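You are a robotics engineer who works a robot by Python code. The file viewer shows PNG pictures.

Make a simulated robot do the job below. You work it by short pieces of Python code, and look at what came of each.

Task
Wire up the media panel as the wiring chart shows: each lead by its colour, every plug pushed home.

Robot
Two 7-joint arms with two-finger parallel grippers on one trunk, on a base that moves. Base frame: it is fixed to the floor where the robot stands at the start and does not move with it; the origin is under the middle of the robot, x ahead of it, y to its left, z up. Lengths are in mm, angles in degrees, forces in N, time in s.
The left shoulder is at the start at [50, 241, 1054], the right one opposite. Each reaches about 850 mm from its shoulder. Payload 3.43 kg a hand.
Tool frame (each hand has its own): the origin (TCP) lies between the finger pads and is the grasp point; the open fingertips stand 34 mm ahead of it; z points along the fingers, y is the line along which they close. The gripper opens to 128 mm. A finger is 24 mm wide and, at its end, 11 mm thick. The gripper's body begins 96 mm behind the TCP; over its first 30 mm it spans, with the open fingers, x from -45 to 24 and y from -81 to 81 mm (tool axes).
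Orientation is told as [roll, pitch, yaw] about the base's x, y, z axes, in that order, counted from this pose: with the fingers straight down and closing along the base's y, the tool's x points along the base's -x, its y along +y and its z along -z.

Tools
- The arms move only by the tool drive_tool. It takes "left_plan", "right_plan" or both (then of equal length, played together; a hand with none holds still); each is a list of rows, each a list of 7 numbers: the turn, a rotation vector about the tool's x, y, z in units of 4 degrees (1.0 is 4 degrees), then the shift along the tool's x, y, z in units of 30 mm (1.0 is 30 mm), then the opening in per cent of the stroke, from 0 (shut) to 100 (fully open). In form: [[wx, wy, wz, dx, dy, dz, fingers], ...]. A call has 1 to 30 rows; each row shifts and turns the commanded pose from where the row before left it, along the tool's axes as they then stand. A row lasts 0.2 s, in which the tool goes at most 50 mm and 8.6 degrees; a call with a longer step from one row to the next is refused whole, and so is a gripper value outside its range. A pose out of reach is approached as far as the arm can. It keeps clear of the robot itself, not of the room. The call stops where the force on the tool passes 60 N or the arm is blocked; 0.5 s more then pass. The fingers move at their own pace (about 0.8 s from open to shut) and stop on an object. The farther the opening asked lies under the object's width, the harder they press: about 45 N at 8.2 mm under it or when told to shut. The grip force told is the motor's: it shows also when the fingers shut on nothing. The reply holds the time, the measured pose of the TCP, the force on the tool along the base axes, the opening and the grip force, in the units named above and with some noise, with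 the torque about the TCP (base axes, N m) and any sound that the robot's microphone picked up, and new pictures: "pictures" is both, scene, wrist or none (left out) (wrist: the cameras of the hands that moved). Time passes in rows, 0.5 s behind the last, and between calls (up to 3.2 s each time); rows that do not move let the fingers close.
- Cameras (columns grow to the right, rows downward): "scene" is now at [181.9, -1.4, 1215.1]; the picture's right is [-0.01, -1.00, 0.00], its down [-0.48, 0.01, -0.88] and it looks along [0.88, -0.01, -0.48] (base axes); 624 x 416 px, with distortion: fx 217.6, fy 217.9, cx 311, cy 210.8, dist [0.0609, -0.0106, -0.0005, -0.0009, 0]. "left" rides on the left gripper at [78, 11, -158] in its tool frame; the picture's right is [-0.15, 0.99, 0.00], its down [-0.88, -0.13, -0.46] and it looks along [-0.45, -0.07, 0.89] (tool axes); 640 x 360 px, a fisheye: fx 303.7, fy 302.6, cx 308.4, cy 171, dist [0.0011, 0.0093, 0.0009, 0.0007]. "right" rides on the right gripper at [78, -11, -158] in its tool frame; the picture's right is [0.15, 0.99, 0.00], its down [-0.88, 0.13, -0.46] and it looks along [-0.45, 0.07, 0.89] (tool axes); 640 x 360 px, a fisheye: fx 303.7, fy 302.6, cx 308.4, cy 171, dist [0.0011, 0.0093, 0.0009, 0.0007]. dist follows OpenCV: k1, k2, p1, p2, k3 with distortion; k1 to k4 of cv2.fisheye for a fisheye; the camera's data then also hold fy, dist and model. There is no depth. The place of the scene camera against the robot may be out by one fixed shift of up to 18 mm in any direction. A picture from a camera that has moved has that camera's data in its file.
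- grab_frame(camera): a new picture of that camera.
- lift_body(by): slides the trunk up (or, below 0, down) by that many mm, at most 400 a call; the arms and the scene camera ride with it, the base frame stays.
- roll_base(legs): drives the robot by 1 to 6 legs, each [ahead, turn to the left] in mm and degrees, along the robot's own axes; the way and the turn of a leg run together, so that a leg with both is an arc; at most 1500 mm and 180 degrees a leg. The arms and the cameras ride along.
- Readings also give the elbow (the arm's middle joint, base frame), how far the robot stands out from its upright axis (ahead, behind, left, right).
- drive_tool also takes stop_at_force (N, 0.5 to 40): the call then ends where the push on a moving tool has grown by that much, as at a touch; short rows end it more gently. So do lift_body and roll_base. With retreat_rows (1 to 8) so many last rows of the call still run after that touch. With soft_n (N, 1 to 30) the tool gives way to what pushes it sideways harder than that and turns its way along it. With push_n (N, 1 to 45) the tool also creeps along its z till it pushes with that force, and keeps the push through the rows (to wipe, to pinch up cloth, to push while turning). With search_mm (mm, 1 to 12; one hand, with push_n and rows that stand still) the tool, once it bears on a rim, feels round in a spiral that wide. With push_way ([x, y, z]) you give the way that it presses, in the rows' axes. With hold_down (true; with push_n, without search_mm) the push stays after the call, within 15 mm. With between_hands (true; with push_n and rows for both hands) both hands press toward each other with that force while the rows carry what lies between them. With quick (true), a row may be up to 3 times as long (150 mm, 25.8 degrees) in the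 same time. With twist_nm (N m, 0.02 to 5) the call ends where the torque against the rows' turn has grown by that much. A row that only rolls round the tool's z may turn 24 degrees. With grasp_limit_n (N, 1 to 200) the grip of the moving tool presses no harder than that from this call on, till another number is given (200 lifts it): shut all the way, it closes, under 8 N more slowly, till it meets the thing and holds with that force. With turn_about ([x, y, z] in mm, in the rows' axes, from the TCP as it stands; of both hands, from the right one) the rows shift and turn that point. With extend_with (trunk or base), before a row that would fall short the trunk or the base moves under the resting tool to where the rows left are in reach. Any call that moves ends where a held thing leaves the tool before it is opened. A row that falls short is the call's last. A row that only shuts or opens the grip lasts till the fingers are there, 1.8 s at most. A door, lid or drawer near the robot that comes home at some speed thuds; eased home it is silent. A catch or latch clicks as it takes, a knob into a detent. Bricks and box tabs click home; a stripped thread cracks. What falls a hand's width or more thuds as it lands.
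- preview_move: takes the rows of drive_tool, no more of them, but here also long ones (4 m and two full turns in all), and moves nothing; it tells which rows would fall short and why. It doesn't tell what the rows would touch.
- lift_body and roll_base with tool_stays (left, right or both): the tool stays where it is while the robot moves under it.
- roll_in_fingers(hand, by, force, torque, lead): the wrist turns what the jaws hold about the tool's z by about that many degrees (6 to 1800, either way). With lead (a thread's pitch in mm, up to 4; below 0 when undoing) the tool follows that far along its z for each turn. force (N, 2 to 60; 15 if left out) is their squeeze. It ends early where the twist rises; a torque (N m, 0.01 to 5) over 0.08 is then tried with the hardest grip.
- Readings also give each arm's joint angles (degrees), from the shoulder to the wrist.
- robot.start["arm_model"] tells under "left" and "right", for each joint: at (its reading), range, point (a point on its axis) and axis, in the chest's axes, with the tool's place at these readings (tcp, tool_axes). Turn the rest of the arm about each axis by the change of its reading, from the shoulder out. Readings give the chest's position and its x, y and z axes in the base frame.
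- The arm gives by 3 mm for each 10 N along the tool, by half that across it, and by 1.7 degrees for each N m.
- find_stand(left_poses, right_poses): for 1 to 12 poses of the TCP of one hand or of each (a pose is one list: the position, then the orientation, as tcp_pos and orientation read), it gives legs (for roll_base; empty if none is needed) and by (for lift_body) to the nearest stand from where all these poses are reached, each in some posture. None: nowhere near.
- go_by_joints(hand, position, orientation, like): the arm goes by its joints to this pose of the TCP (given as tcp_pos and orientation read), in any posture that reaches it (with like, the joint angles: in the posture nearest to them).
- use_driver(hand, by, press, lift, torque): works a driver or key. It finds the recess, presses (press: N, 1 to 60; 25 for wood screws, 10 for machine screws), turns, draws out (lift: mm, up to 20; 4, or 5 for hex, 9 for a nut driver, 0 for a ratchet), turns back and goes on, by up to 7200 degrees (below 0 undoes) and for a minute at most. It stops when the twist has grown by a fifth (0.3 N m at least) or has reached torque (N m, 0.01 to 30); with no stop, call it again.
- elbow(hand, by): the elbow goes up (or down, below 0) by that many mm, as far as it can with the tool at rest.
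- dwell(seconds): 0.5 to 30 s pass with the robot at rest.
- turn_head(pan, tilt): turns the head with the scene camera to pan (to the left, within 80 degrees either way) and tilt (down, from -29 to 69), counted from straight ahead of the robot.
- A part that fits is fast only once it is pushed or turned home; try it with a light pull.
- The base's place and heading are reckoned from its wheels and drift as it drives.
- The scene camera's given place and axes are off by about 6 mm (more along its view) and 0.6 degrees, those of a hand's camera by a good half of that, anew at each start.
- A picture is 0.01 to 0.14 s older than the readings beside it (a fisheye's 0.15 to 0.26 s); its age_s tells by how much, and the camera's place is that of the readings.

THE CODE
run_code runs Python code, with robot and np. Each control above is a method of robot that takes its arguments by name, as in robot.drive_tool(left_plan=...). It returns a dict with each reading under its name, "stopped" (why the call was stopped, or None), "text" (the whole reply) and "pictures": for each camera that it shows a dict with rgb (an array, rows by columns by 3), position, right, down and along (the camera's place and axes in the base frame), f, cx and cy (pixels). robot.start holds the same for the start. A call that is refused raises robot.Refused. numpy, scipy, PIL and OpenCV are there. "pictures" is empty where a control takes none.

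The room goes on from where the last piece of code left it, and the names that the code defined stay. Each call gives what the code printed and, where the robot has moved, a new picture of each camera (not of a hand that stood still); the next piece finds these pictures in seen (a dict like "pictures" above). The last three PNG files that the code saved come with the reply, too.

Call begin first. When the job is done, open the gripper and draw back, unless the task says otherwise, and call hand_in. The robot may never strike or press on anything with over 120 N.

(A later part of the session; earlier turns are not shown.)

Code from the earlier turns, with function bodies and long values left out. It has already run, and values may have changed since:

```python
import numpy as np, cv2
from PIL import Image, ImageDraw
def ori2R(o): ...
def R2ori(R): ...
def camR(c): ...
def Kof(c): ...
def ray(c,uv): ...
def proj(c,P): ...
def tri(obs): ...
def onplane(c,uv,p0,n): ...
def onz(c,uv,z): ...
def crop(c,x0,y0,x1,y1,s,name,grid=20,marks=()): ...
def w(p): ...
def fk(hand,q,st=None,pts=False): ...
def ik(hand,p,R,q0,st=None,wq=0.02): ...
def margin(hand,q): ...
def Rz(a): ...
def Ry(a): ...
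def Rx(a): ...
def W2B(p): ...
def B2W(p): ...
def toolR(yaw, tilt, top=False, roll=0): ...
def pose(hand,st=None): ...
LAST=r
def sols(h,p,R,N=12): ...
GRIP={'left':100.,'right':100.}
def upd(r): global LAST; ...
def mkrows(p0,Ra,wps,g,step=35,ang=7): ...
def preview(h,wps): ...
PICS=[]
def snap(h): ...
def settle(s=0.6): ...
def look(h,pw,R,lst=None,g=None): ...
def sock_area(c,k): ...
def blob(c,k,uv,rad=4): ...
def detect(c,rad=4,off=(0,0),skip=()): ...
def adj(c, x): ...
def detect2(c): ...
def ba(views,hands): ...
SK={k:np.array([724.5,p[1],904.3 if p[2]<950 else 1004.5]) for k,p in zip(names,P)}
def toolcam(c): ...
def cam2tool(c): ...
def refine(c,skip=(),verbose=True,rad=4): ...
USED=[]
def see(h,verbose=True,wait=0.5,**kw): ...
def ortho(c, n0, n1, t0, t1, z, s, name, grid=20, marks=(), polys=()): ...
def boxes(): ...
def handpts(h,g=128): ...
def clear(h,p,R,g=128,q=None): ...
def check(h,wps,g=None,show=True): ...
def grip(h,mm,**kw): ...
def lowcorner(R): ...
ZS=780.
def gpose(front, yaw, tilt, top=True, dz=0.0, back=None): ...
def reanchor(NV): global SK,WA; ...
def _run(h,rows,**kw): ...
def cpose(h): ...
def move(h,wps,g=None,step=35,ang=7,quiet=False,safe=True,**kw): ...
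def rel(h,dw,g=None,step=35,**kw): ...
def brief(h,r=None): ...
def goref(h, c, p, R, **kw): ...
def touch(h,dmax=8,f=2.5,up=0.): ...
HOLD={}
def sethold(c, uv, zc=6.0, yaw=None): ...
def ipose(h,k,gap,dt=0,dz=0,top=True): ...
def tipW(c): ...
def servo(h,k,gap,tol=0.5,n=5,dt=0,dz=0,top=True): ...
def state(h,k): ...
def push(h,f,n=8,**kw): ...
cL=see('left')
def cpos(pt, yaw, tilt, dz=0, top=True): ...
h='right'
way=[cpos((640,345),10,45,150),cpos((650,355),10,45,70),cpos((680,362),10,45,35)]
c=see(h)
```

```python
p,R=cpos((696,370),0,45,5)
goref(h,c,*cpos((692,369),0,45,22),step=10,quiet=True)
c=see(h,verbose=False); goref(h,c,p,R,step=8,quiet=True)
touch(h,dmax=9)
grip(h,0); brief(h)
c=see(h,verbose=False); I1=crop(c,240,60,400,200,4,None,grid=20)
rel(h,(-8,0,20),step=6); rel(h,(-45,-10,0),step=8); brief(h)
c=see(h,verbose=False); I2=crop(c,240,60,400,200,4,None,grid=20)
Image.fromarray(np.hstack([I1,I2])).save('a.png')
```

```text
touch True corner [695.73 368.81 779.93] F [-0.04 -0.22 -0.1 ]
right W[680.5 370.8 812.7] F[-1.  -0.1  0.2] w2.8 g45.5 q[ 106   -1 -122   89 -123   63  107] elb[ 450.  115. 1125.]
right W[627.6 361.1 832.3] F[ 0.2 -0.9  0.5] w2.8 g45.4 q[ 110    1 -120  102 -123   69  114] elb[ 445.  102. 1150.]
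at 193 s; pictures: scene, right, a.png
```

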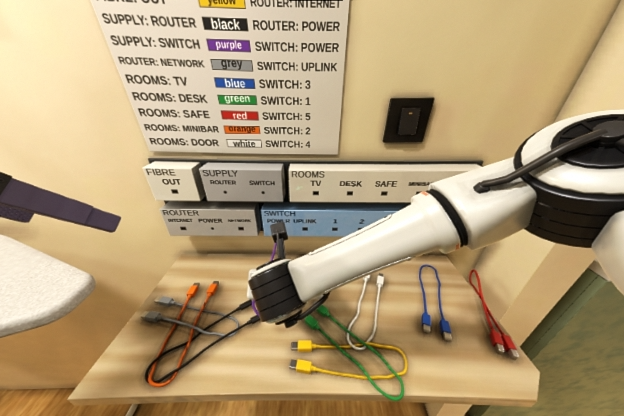

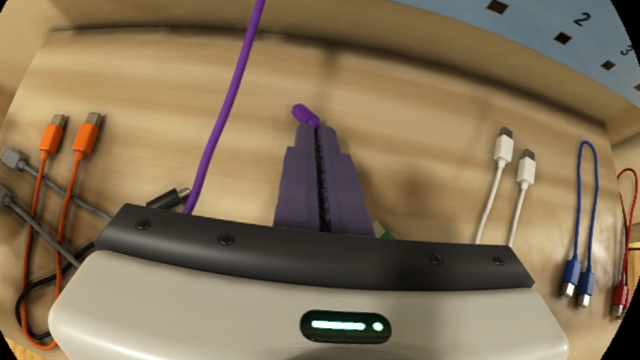

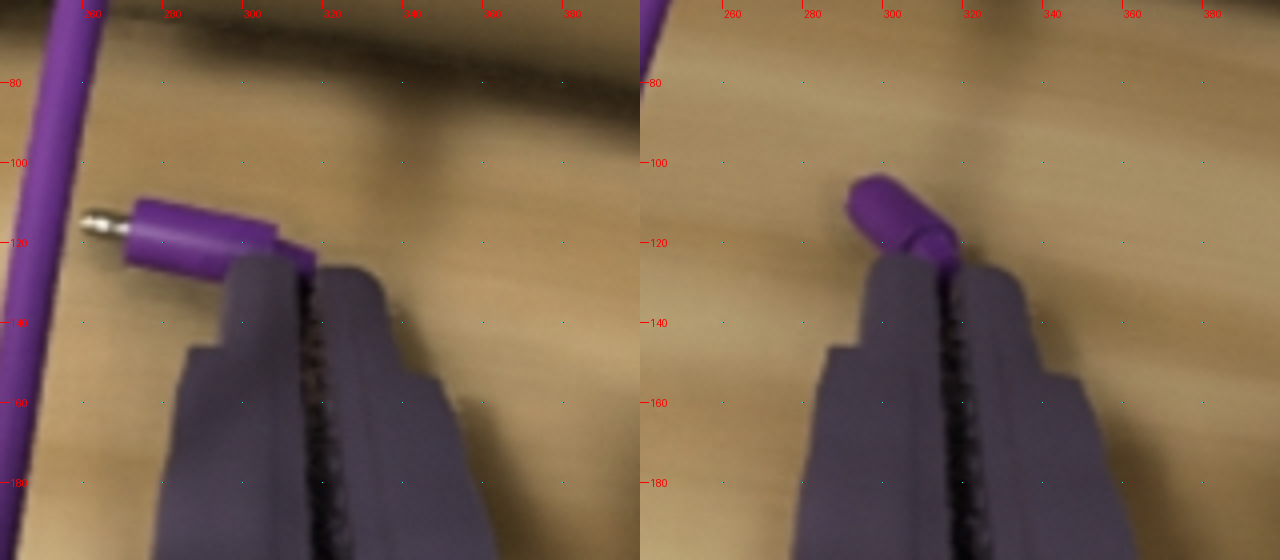

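```python
rel(h,(-25,2,-6),step=5); rel(h,(-15,0,-11),step=4); brief(h)
grip(h,22); rel(h,(15,0,45),step=10)
c=see(h); ortho(c,560,720,300,440,786,6,'a.png',grid=10)
```

```text
right W[586.4 361.7 815.5] F[ 1.3  0.9 -0.3] w2.8 g44.5 q[ 109    0 -120  108 -126   74  121] elb[ 449.  109. 1143.]
pic 61 sockets ['s4', 's3', 's2', 's1'] res 0.10 x [ 0.05 -0.28 -0.08  0.02 -0.09  0.06] tcpW [603.8  360.81 861.31] read [603.72 361.65 861.1 ]
at 199 s; pictures: scene, right, a.png
```

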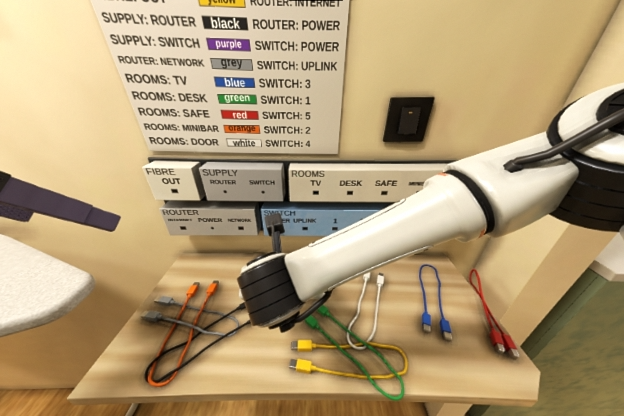

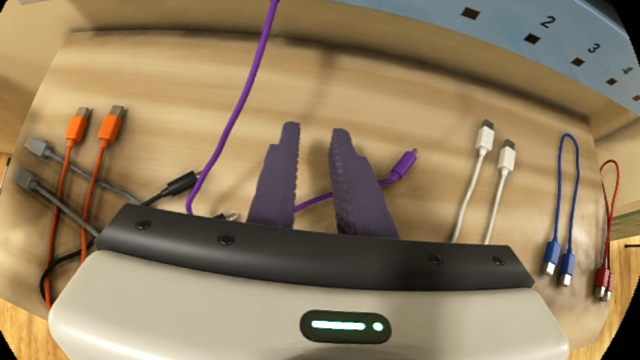

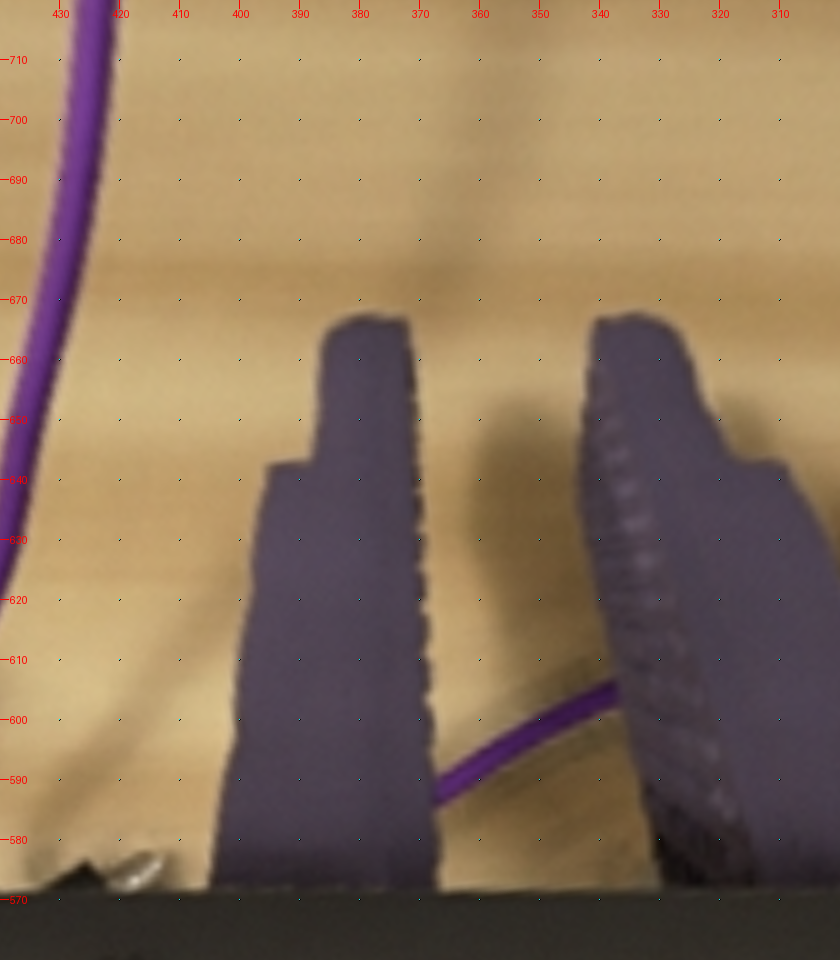

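```python
a=B2W(onz(c,(415,151),786)); b=B2W(onz(c,(393,178),786)); print(a,b)
yaw=np.degrees(np.arctan2(*(a-b)[[1,0]])); print(yaw)
u=(a-b)/np.linalg.norm(a-b); fr=a-9.5*u
way=[gpose(fr[:2],yaw,45,True,40)]
check(h,way,g=26/1.28); move(h,way,g=26/1.28,step=15)
c=see(h); ortho(c,fr[0]-50,fr[0]+30,fr[1]-40,fr[1]+40,786,10,'a.png',grid=10)
```

```text
[656.3  260.26 786.  ] [626.23 282.8  786.  ]
-36.85595821957778
check [(40.0, ('shelf', 'finger')), (75.5, ('panel', 'finger')), (96.0, ('panel', 'body')), (103.9, ('wall', 'finger'))] ikerr 0.0 margin 21 q [ 110.   -2. -117.   93. -106.   91.  131.]
right W[619.7 287.  852.8] F[ 0.6  0.8 -1. ] w25.7 g0.1 q[ 110   -2 -117   93 -106   91  130] elb[ 443.  119. 1149.]
   err 1.0 mm 0.1 deg
pic 62 sockets ['uplink'] res 0.01 x [ 0.04 -0.48 -0.26  0.02 -0.    0.01] tcpW [619.47 286.76 853.51] read [619.81 287.15 852.6 ]
at 201 s; pictures: scene, right, a.png
```

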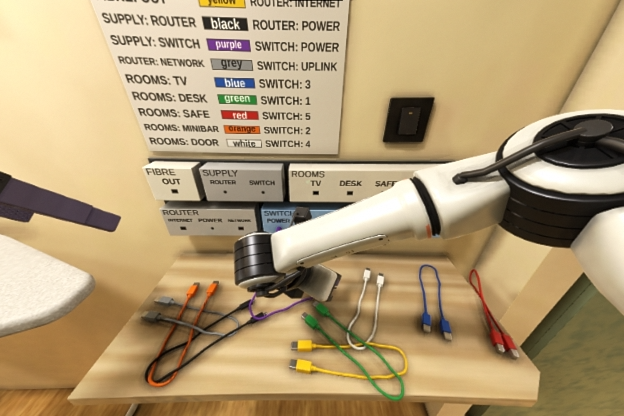

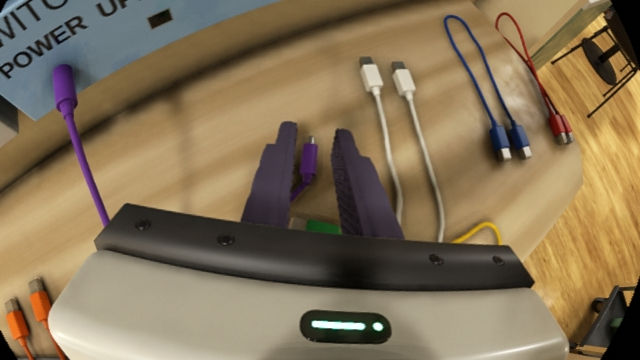

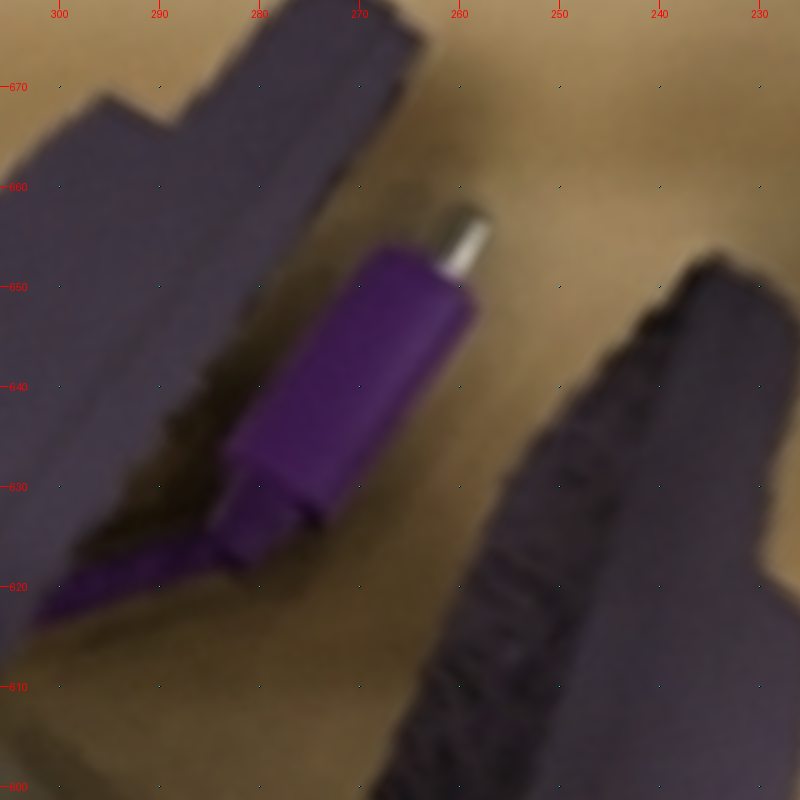

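```python
lib8=r'''
YOFF={'right':0.0,'left':0.0}
def uvec(yaw): return np.array([np.cos(np.radians(yaw)),np.sin(np.radians(yaw)),0])
def descend(h,c,front,yaw,tilt=45,top=True,open_mm=None,back=None,dz0=4.5):
    if open_mm: GRIP[h]=open_mm/1.28
    p,R=gpose(front,yaw,tilt,top,dz0+9,back)
    goref(h,c,p,R,step=10,quiet=True)
    c=see(h,verbose=False); p,R=gpose(front,yaw,tilt,top,dz0,back)
    rel(h,B2W(p-c['tcp2']),step=5)
    r=touch(h,dmax=dz0+5)
    c=see(h,verbose=False); cw=B2W(c['tcp2']+lowcorner(c['R2'])); u=uvec(yaw); d=np.r_[front,ZS]-cw
    print('corner',cw,'front ahead %.1f left %.1f'%(d@u,d@np.cross([0,0,1],u)),len(c['det']))
    return c
def close(h,c,front,yaw,zc=6.0,nose=10.,lift=30):
    u=uvec(yaw); R=c['R2']; lc=lowcorner(R); cw=B2W(c['tcp2']+lc); d=(np.r_[front,ZS]-cw)@u
    zt=R.T@np.array([0,0,1.]); zt[1]=0; zt/=np.linalg.norm(zt); ut=R.T@W2B(u); ut[1]=0; ut-=zt*(ut@zt); ut/=np.linalg.norm(ut)
    HOLD[h]=dict(tip=R.T@lc+ut*(d+nose)+zt*zc+[0,YOFF[h],0],u=ut,up=zt,nose=nose)
    grip(h,0); brief(h)
    if lift: rel(h,(0,0,lift),step=8)
    c2=see(h,verbose=False); print('width',LAST[h+'_gripper_width'],'F',B2W(LAST[h+'_contact_force']))
    return c2
def holdpic(c,name=None,hw=6,s=8):
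    h=c['hand']; H=HOLD[h]; y=np.array([0,1.,0]); tc=toolcam(c)
    f=H['tip']-H['u']*H['nose']
    pts=[H['tip']]+[f-H['u']*a+y*b*hw+H['up']*(0 if hw<=6 else 6) for a in (0,26) for b in (-1,1)]
    uv=proj(tc,pts); x,yy=uv[0].round()
    return crop(c,x-40,yy-25,x+40,yy+65,s,name,grid=10,marks=uv)
def release(h,open_mm=28,pull=3.0):
    # ease off the push, try a light pull, go back to no load and open
    F=B2W(settle(0.5)[h+'_contact_force']); p0=pose(h)[0]; heard=[]
    rel(h,(min(0,F[0]+2)*0.5,0,0),step=2)
    for i in range(10):
        F=B2W(settle(0.5)[h+'_contact_force'])
        if F[0]>pull-0.5 or B2W(pose(h)[0]-p0)[0]<-3: break
        r=rel(h,(-1.1,0,0)); heard+=[l for l in r['text'].split('\n') if 'heard' in l]
    d=B2W(pose(h)[0]-p0); print('pull',F,'moved',d,heard)
    if d[0]<-2.5: raise RuntimeError('came out?')
    rel(h,(F[0]*0.6+0.5,0,0)); grip(h,open_mm); brief(h)
'''
open('lib8.py','w').write(lib8); exec(lib8)
fr=(650.3,263.3); yaw=-36
c=descend(h,c,fr,yaw)
I1=ortho(c,fr[0]-45,fr[0]+25,fr[1]-35,fr[1]+35,786,9,None,grid=10,marks=[fr])
c2=close(h,c,fr,yaw); I2=holdpic(c2,s=7)
Image.fromarray(np.hstack([I1,I2])).save('a.png')
```

```text
touch True corner [633.48 275.68 778.67] F [ 0.46 -0.8   0.4 ]
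corner [633.26 274.92 780.76] front ahead 20.6 left 0.6 0
right W[620.9 284.1 813.1] F[ 0.6 -0.3 -0.5] w11.5 g45.0 q[ 106   -3 -120   92 -110   88  133] elb[ 449.  123. 1125.]
width 11.5 F [-0.85  0.05  0.7 ]
at 208 s; pictures: scene, right, a.png
```

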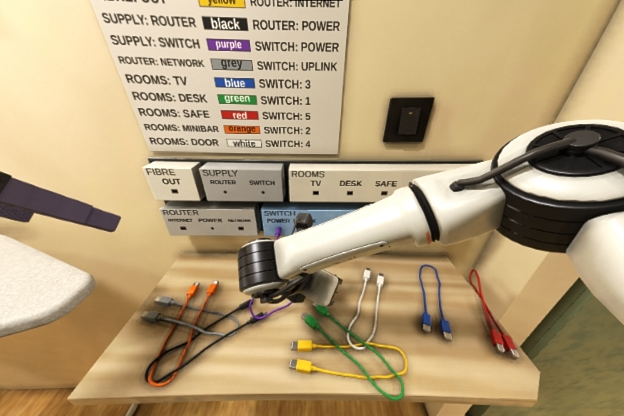

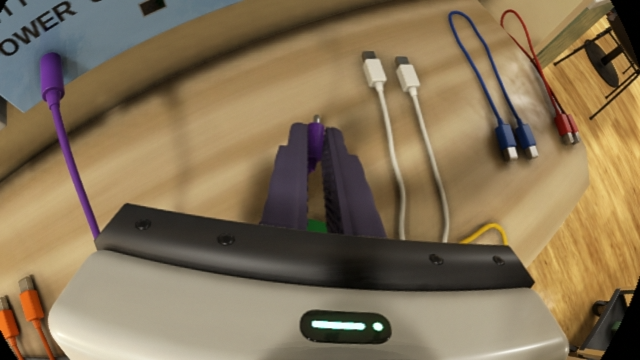

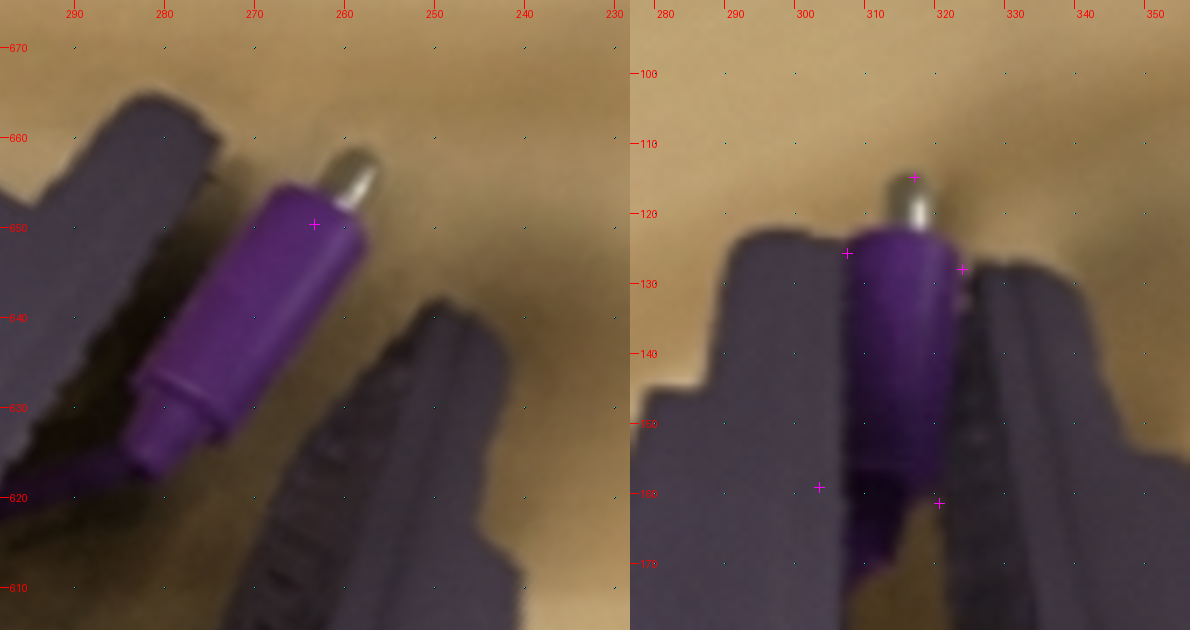

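```python
def fixtip(h,uv):
    H=HOLD[h]; tc=toolcam({**PICS[17],'hand':h}); t=onplane(tc,uv,H['tip'],H['up']); print('tip shift',t-H['tip']); H['tip']=t
fixtip(h,(316.2,114.5))
p,R=ipose(h,'sswitch',25)
way=[(W2B((620,320,950)),toolR(-15,45,True)),(W2B((635,400,1025)),toolR(0,45,True)),(p,R)]
check(h,way); move(h,way,step=20,ang=5)
c=servo(h,'sswitch',4)
r=rel(h,(15,0,0),step=0.75,stop_at_force=6); brief(h)
c=state(h,'sswitch'); holdpic(c,'a.png')
```

```text
tip shift [ 0.15 -0.68  0.15]
check [(38.6, ('panel', 'finger')), (65.3, ('shelf', 'finger')), (79.1, ('wall', 'finger')), (109.1, ('panel', 'body'))] ikerr 0.0 margin 18 q [ 122.   -5. -100.   78. -101.   79.   85.]
right W[ 653.7  429.  1033.3] F[-0.2  0.4  0.5] w11.5 g45.0 q[ 122   -5 -100   78 -101   79   85] elb[ 411.  136. 1211.]
   err 2.3 mm 0.4 deg
servo 16 err [20.58  0.6  -2.02] yaw 0.1 pitch -0.1 roll -0.5
servo 16 err [-0.19 -0.52  0.92] yaw 0.1 pitch -0.2 roll 0.0
servo 15 err [-0.23 -0.38 -0.18] yaw 0.1 pitch -0.1 roll 0.0
right W[ 681.2  429.4 1030.8] F[-0.8  0.4 -0.3] w11.5 g45.1 q[ 120   -7 -100   70 -101   77   80] elb[ 418.  146. 1202.] | stopped in row 18 (right hand): the force on the tool changed by as much as was asked; the commanded pose now lies on the row's line, as far along as the tool got
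nose - socket [3.94 0.34 0.3 ] 15 F [-0.95 -1.66 -0.4 ]
at 219 s; pictures: scene, right, a.png
```

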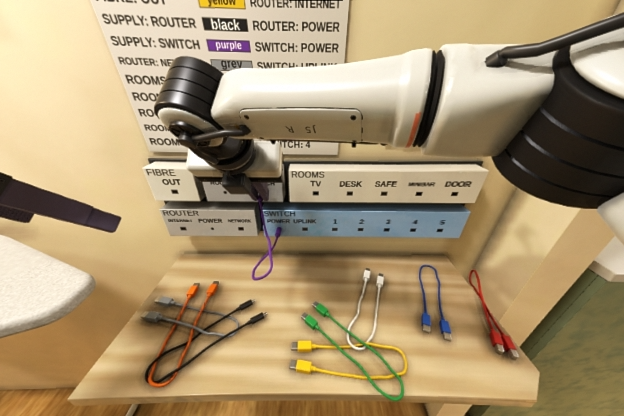

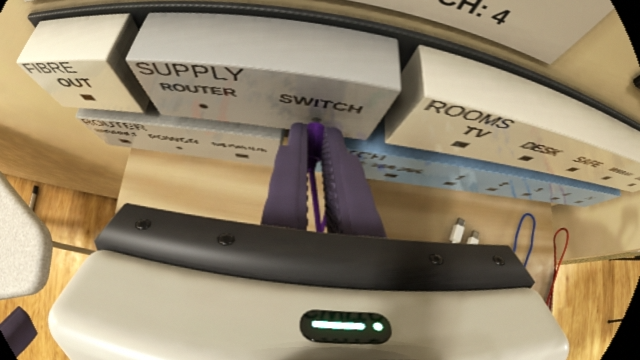

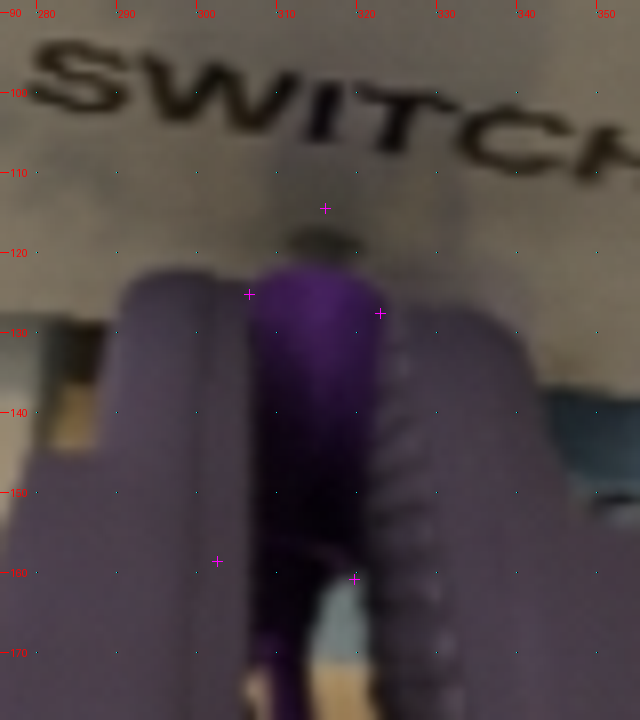

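```python
r=push(h,15); c=state(h,'sswitch')
d=tipW(c)[0]-SK['sswitch']
if d[0]>8.8:
    release(h); USED.append('sswitch')
    rel(h,(-15,0,25),step=8); rel(h,(-40,0,40))
    move(h,[(W2B((590,200,1060)),toolR(0,45,True))],quiet=True)
    cR=see(h); cL=see('left'); cS=snap('scene')
    crop(cS,120,150,540,410,3,'a.png')
```

```text
right W[ 688.1  430.  1031. ] F[-14.3  -4.2   0. ] w11.5 g45.1 q[ 119   -8 -100   68 -101   77   78] elb[ 418.  150. 1198.] | heard: snap
nose - socket [9.54 0.34 0.2 ] 14 F [-14.3   -4.18   0.2 ]
pull [ 2.71 -0.62  2.6 ] moved [-0.77  1.12 -0.2 ] []
right W[ 687.9  430.6 1029.8] F[-0.  -0.3  1. ] w28.3 g0.0 q[ 119   -7 -101   70 -102   77   79] elb[ 420.  146. 1197.]
pic 71 sockets ['s5', 's4', 's3', 's2', 's1', 'uplink', 'rpower', 'internet', 'door', 'safe', 'desk', 'tv', 'srouter', 'out', 'minibar'] res 0.31 x [ 1.15  0.1   0.39  0.04 -0.11  0.02] tcpW [ 591.89  200.29 1063.08] read [ 592.51  200.26 1061.9 ]
pic 72 sockets ['s4', 's3', 's2', 's1', 'network', 'rpower', 'internet'] res 0.15 x [ 0.26  0.18 -0.79  0.02  0.05  0.08] tcpW [ 538.62  679.03 1061.17] read [ 538.22  677.97 1060.6 ]
at 232 s; pictures: scene, right, a.png
```

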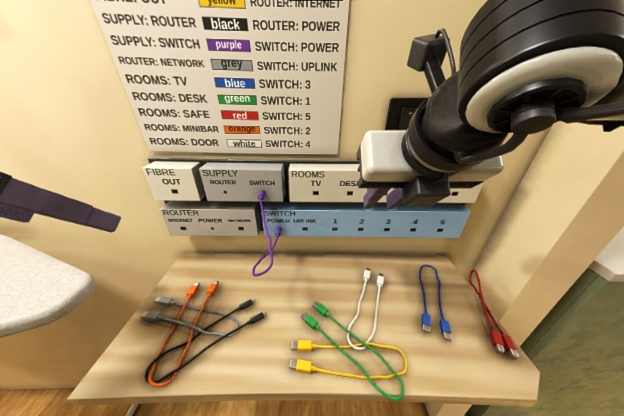

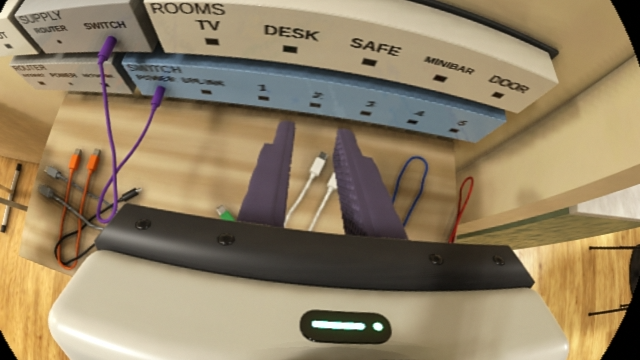

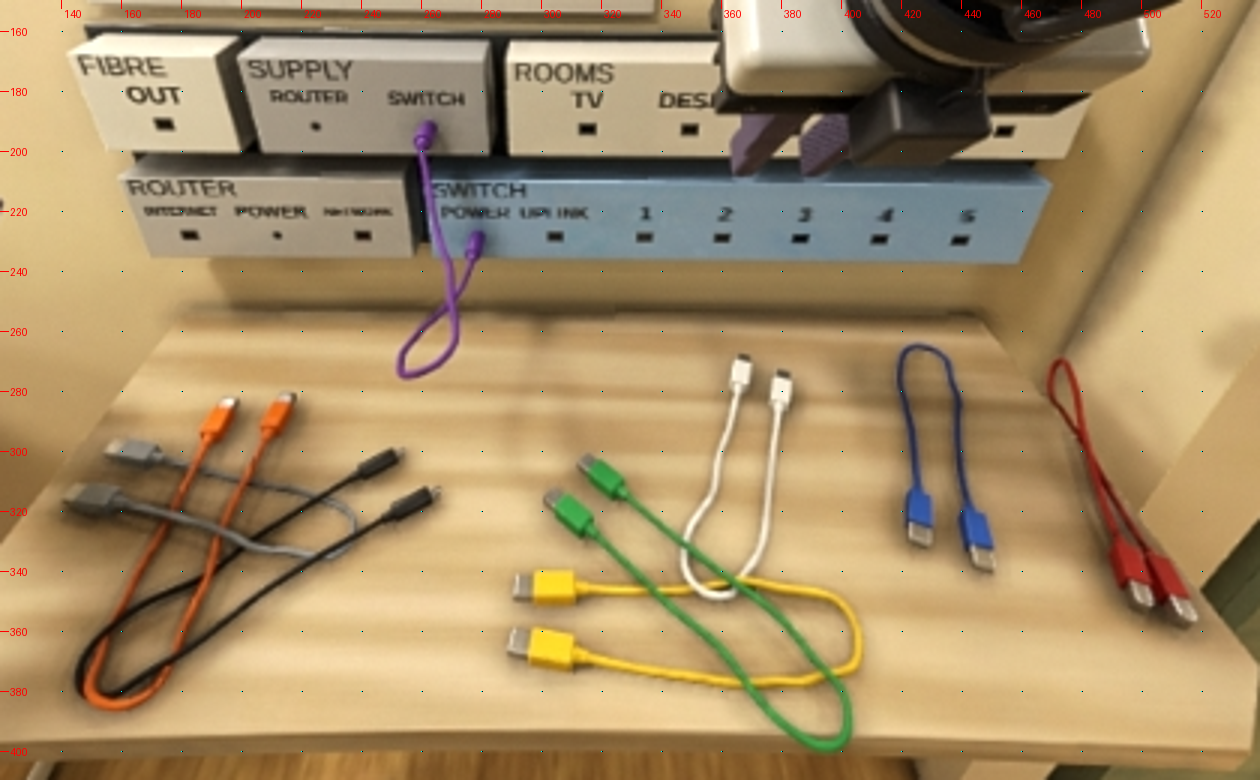

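```python
Image.fromarray(np.hstack([np.array(crop(cR,70,20,200,240,4,None)),np.array(crop(cL,420,0,570,220,4,None))])).save('a.png')
print(B2W(tri([(cS,(254,275)),(cR,(105,224))])[0]))
```

```text
[539.43 417.38 933.64]
at 232 s; pictures: a.png
```

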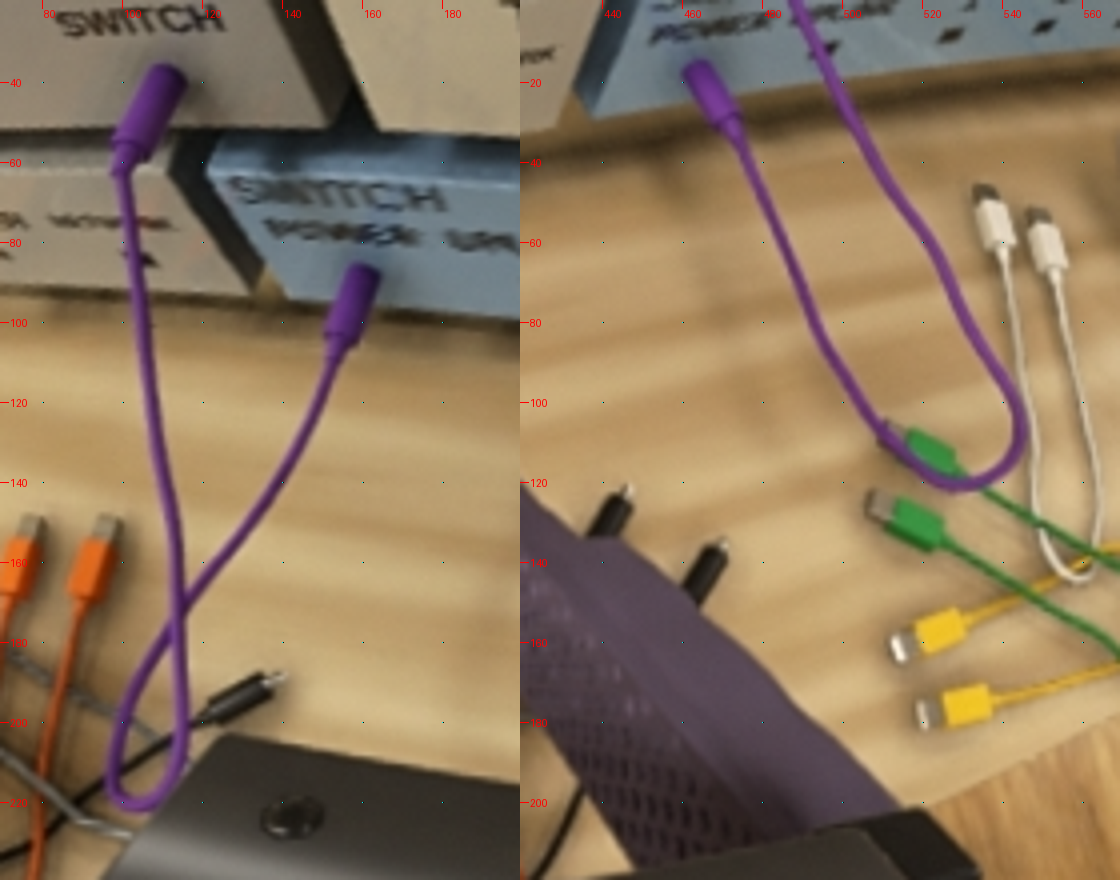

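```python
h='right'
move(h,[(W2B((520,200,950)),toolR(0,30,True)),(W2B((470,210,870)),toolR(0,25,True))],g=100,quiet=True)
c=see(h); ortho(c,410,640,110,370,784,4.5,'a.png')
move(h,[(W2B((540,-20,880)),toolR(0,25,True))],quiet=True)
c=see(h); cred=c; ortho(c,480,760,-130,120,784,4,'b.png')
h='left'
move(h,[(W2B((480,600,950)),toolR(0,30,True)),(W2B((460,570,870)),toolR(0,25,True))],g=100,quiet=True)
c=see(h); ortho(c,430,680,410,690,784,4.5,'c.png')
```

```text
pic 74 sockets [] res 0.00 x [0. 0. 0. 0. 0. 0.] tcpW [473.35 208.51 868.7 ] read [472.94 209.83 868.6 ]
pic 75 sockets [] res 0.00 x [0. 0. 0. 0. 0. 0.] tcpW [539.77 -21.63 882.09] read [539.33 -21.3  881.4 ]
left W[472.8 587.7 924.1] F[ 0.8  0.  -0.3] w128.4 g0.0 q[ 92  72 -71 144 -99  93  70] elb[ 264.  865. 1065.] | left hand out of reach, approached as far as the arm can: row 7 (row 7: joint 4 at its end (1 is at the shoulder); short by 31.0 mm and 1.0 degrees)
   err 58.3 mm 3.2 deg
Traceback (most recent call last):
  File "code43", line 8, in <module>
    move(h,[(W2B((480,600,950)),toolR(0,30,True)),(W2B((460,570,870)),toolR(0,25,True))],g=100,quiet=True)
    ~~~~^^^^^^^^^^^^^^^^^^^^^^^^^^^^^^^^^^^^^^^^^^^^^^^^^^^^^^^^^^^^^^^^^^^^^^^^^^^^^^^^^^^^^^^^^^^^^^^^^^
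RuntimeError: fell short
at 238 s; pictures: scene, right, left, a.png, b.png
```

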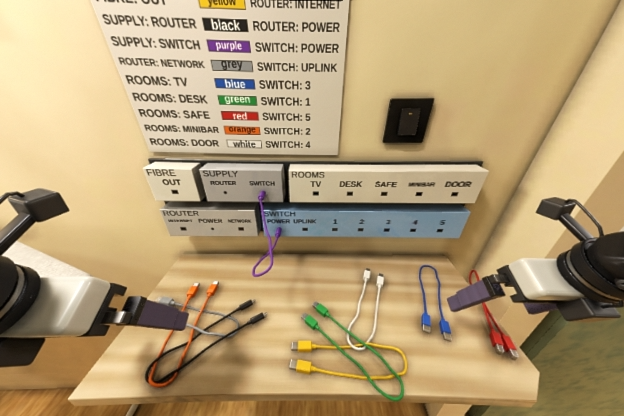

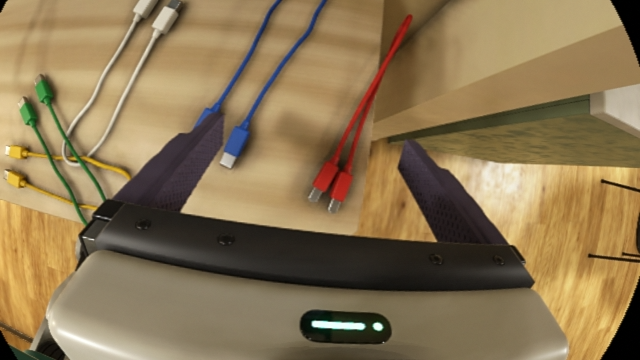

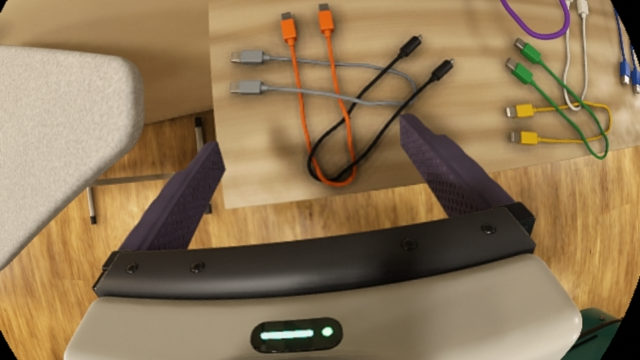

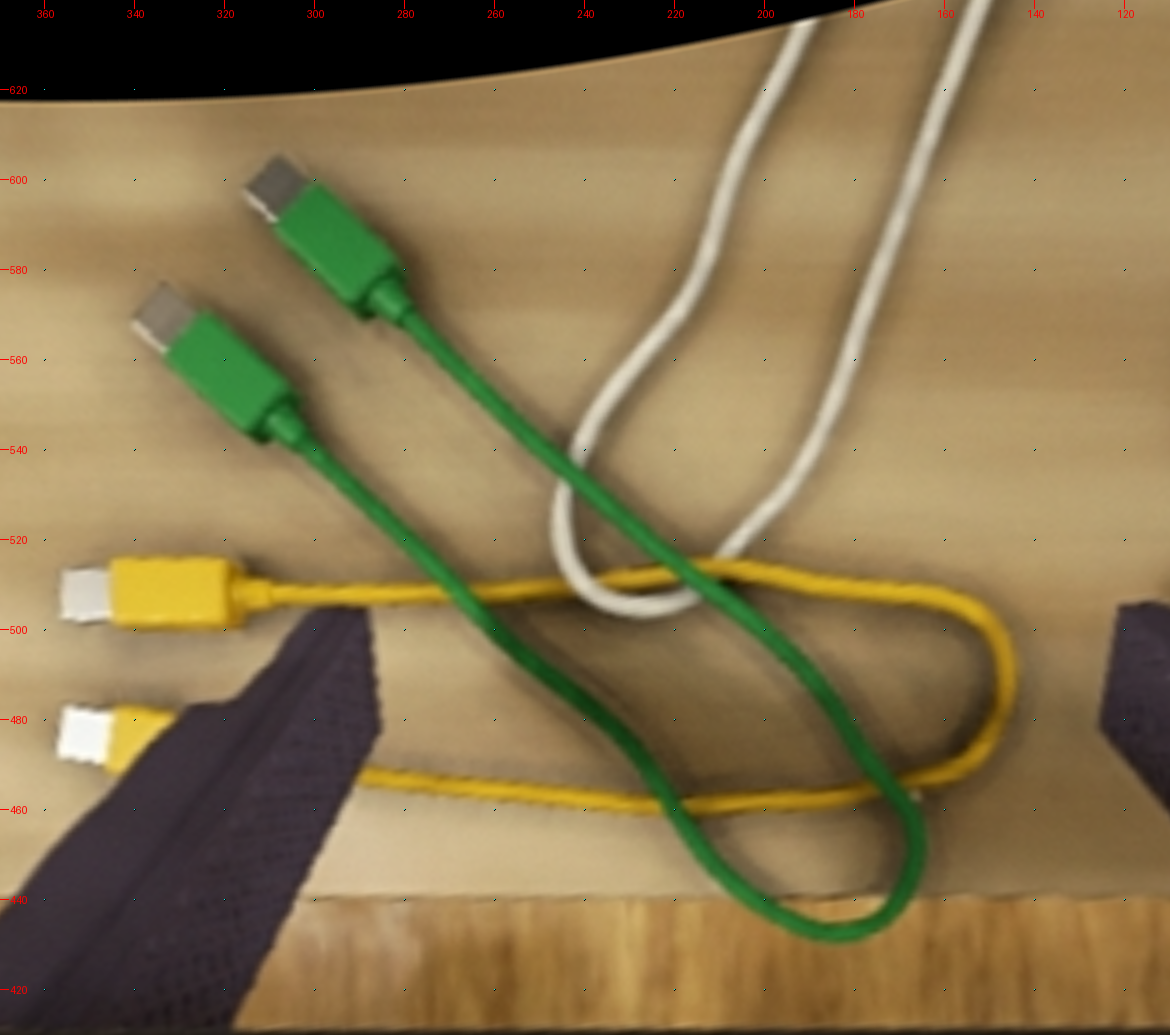

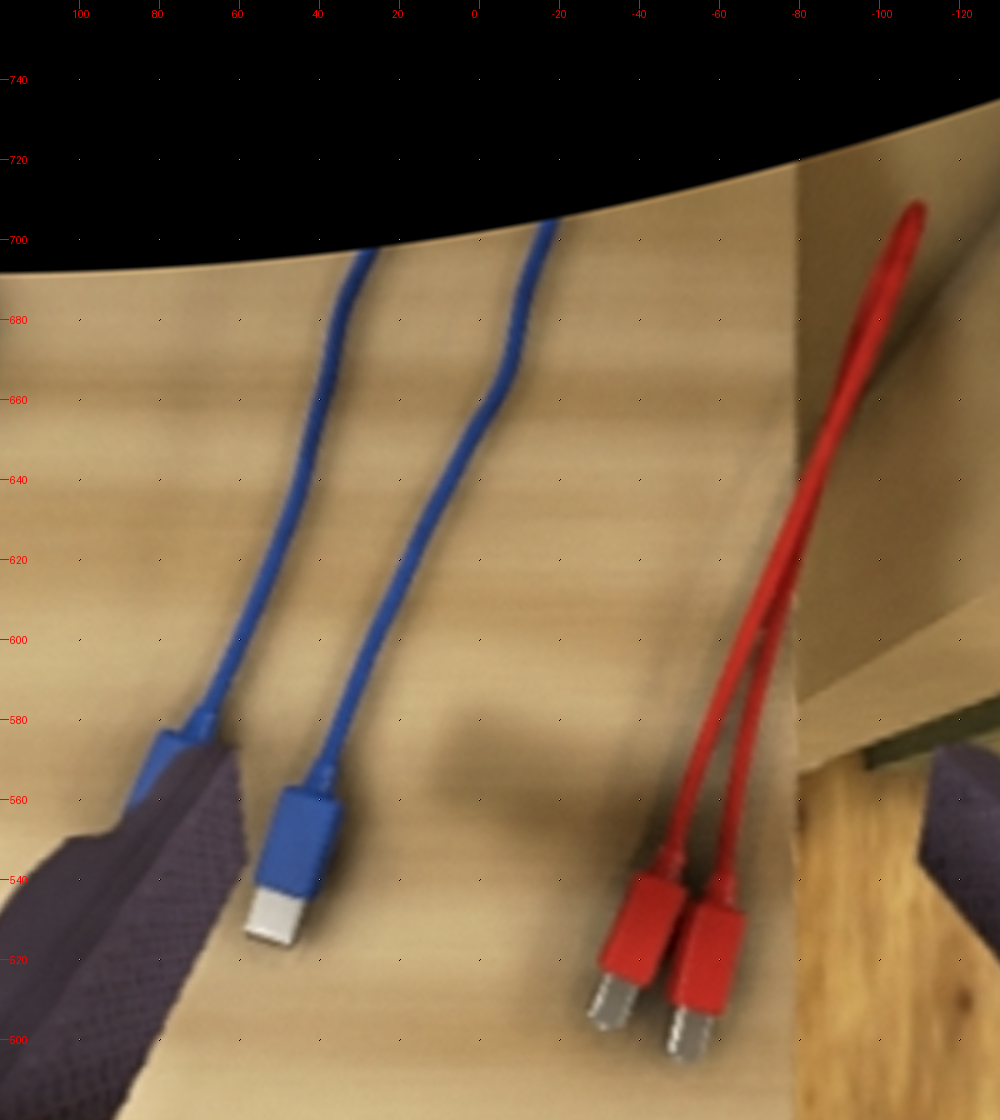

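```python
h='left'
move(h,[(W2B((490,570,880)),toolR(0,15,True))],quiet=True)
c=see(h); ortho(c,430,680,410,690,784,4.5,'c.png')
```

```text
pic 76 sockets [] res 0.00 x [0. 0. 0. 0. 0. 0.] tcpW [490.13 572.01 880.73] read [488.1  571.64 881.1 ]
at 239 s; pictures: scene, left, c.png
```

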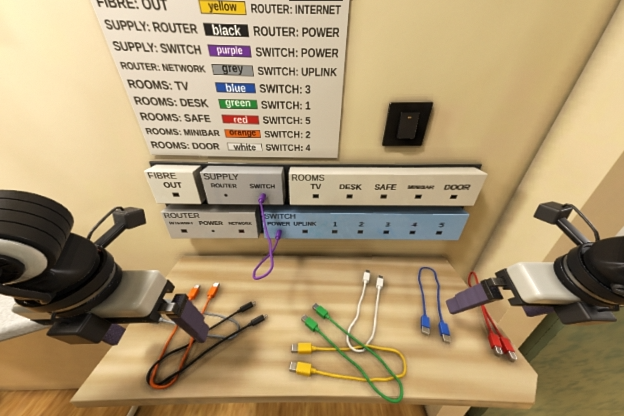

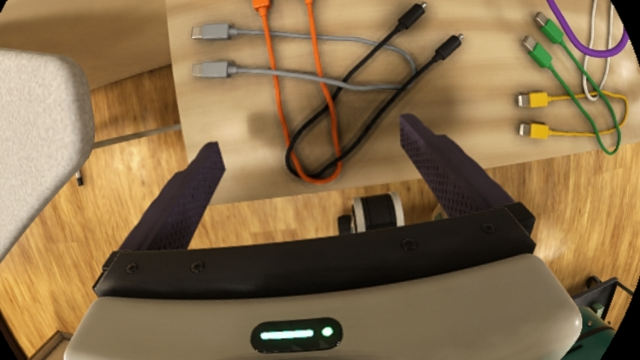

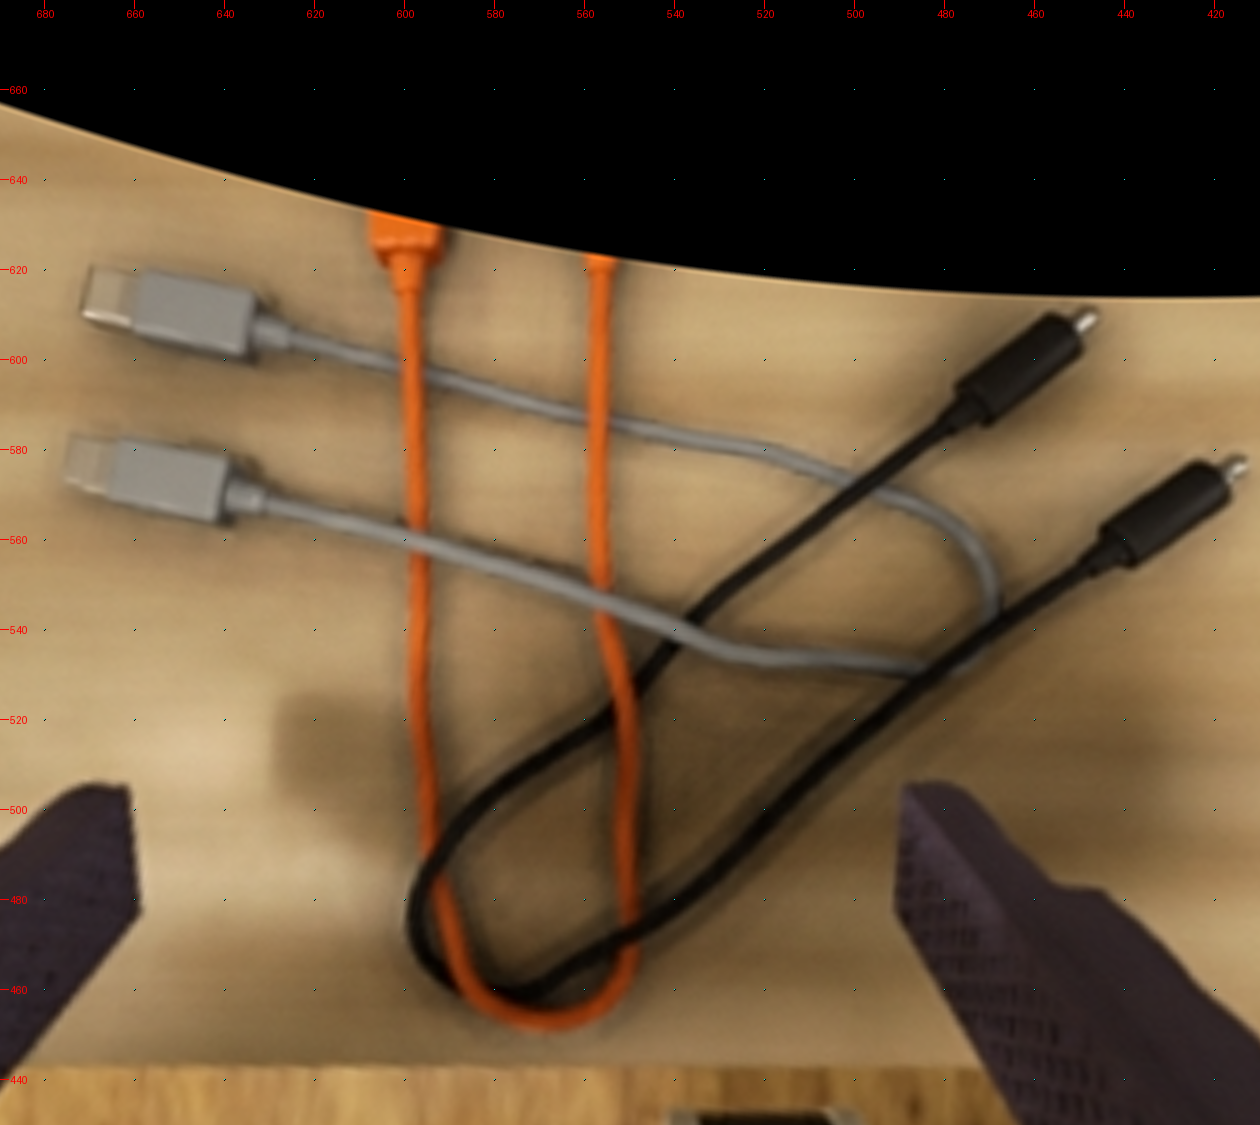

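```python
move('left',[(W2B((520,620,960)),toolR(0,25,True)),(W2B((540,660,1040)),toolR(-10,40,True))],quiet=True)
h='right'
fr=(594,302); yaw=47
way=[(W2B((540,100,900)),toolR(20,35,True)),gpose(fr,yaw,45,True,70),gpose(fr,yaw,45,True,35)]
check(h,way,g=22); move(h,way,g=28/1.28,step=25,quiet=True)
c=see(h); ortho(c,fr[0]-45,fr[0]+25,fr[1]-40,fr[1]+30,792,10,'a.png',grid=10,marks=[fr])
```

```text
left W[ 538.9  657.9 1044.5] F[-1.5  1.2  0. ] w128.4 g0.0 q[ 97  81 -60 126 -91  87  36] elb[ 215.  876. 1077.]
   err 5.1 mm 0.3 deg
check [(35.0, ('shelf', 'finger')), (103.6, ('shelf', 'body')), (114.4, ('panel', 'finger')), (129.9, ('panel', 'body'))] ikerr 0.0 margin 8 q [  96.   48. -106.  125. -125.   42.   47.]
pic 77 sockets ['s3', 's2', 's1'] res 0.11 x [-0.13  1.07  0.59 -0.01 -0.06  0.06] tcpW [570.77 276.33 845.34] read [569.59 276.18 845.7 ]
at 245 s; pictures: scene, right, left, a.png
```

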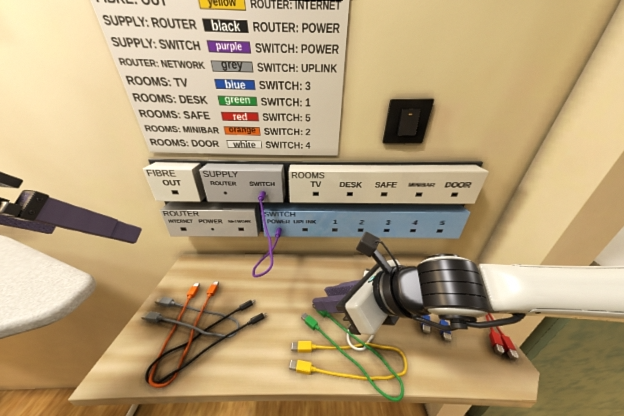

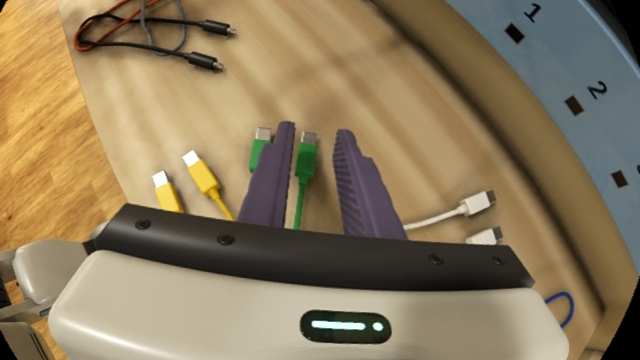

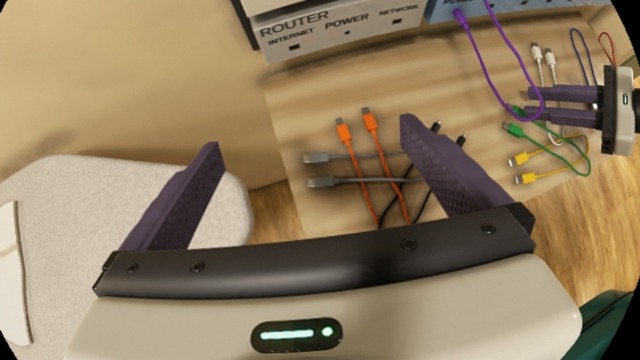

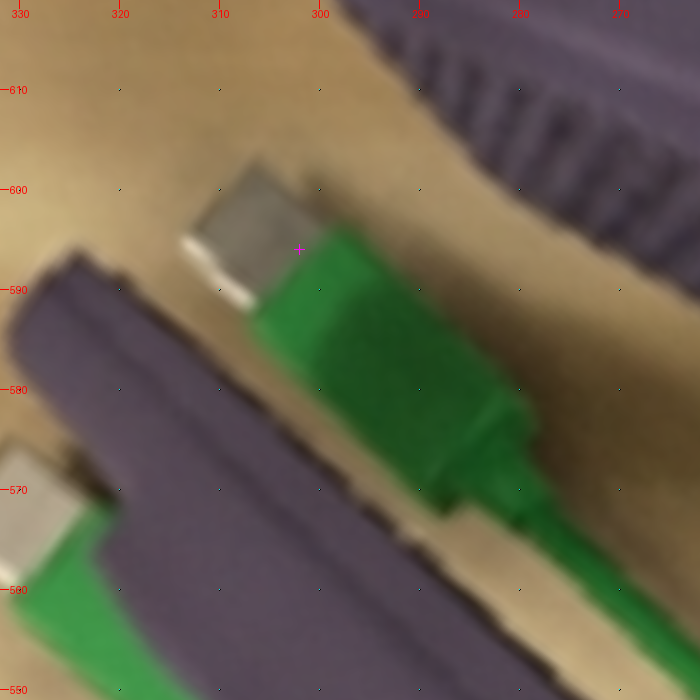

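```python
YOFF['right']=-0.4
fr=(592.3,302.3); yaw=47
c=descend(h,c,fr,yaw)
I1=ortho(c,fr[0]-45,fr[0]+25,fr[1]-35,fr[1]+35,792,9,None,grid=10,marks=[fr])
c2=close(h,c,fr,yaw,nose=12); I2=holdpic(c2,s=7,hw=7.7)
Image.fromarray(np.hstack([I1,I2])).save('a.png')
```

```text
touch True corner [579.04 288.51 779.4 ] F [-0.47  0.48  0.1 ]
corner [579.26 287.79 779.86] front ahead 19.5 left 0.4 1
right W[568.3 277.3 812.1] F[-0.6 -0.7  0. ] w13.7 g45.1 q[  92   47 -109  124 -134   40   51] elb[ 374. -121. 1060.]
width 13.7 F [0.04 0.54 0.3 ]
at 252 s; pictures: scene, right, a.png
```

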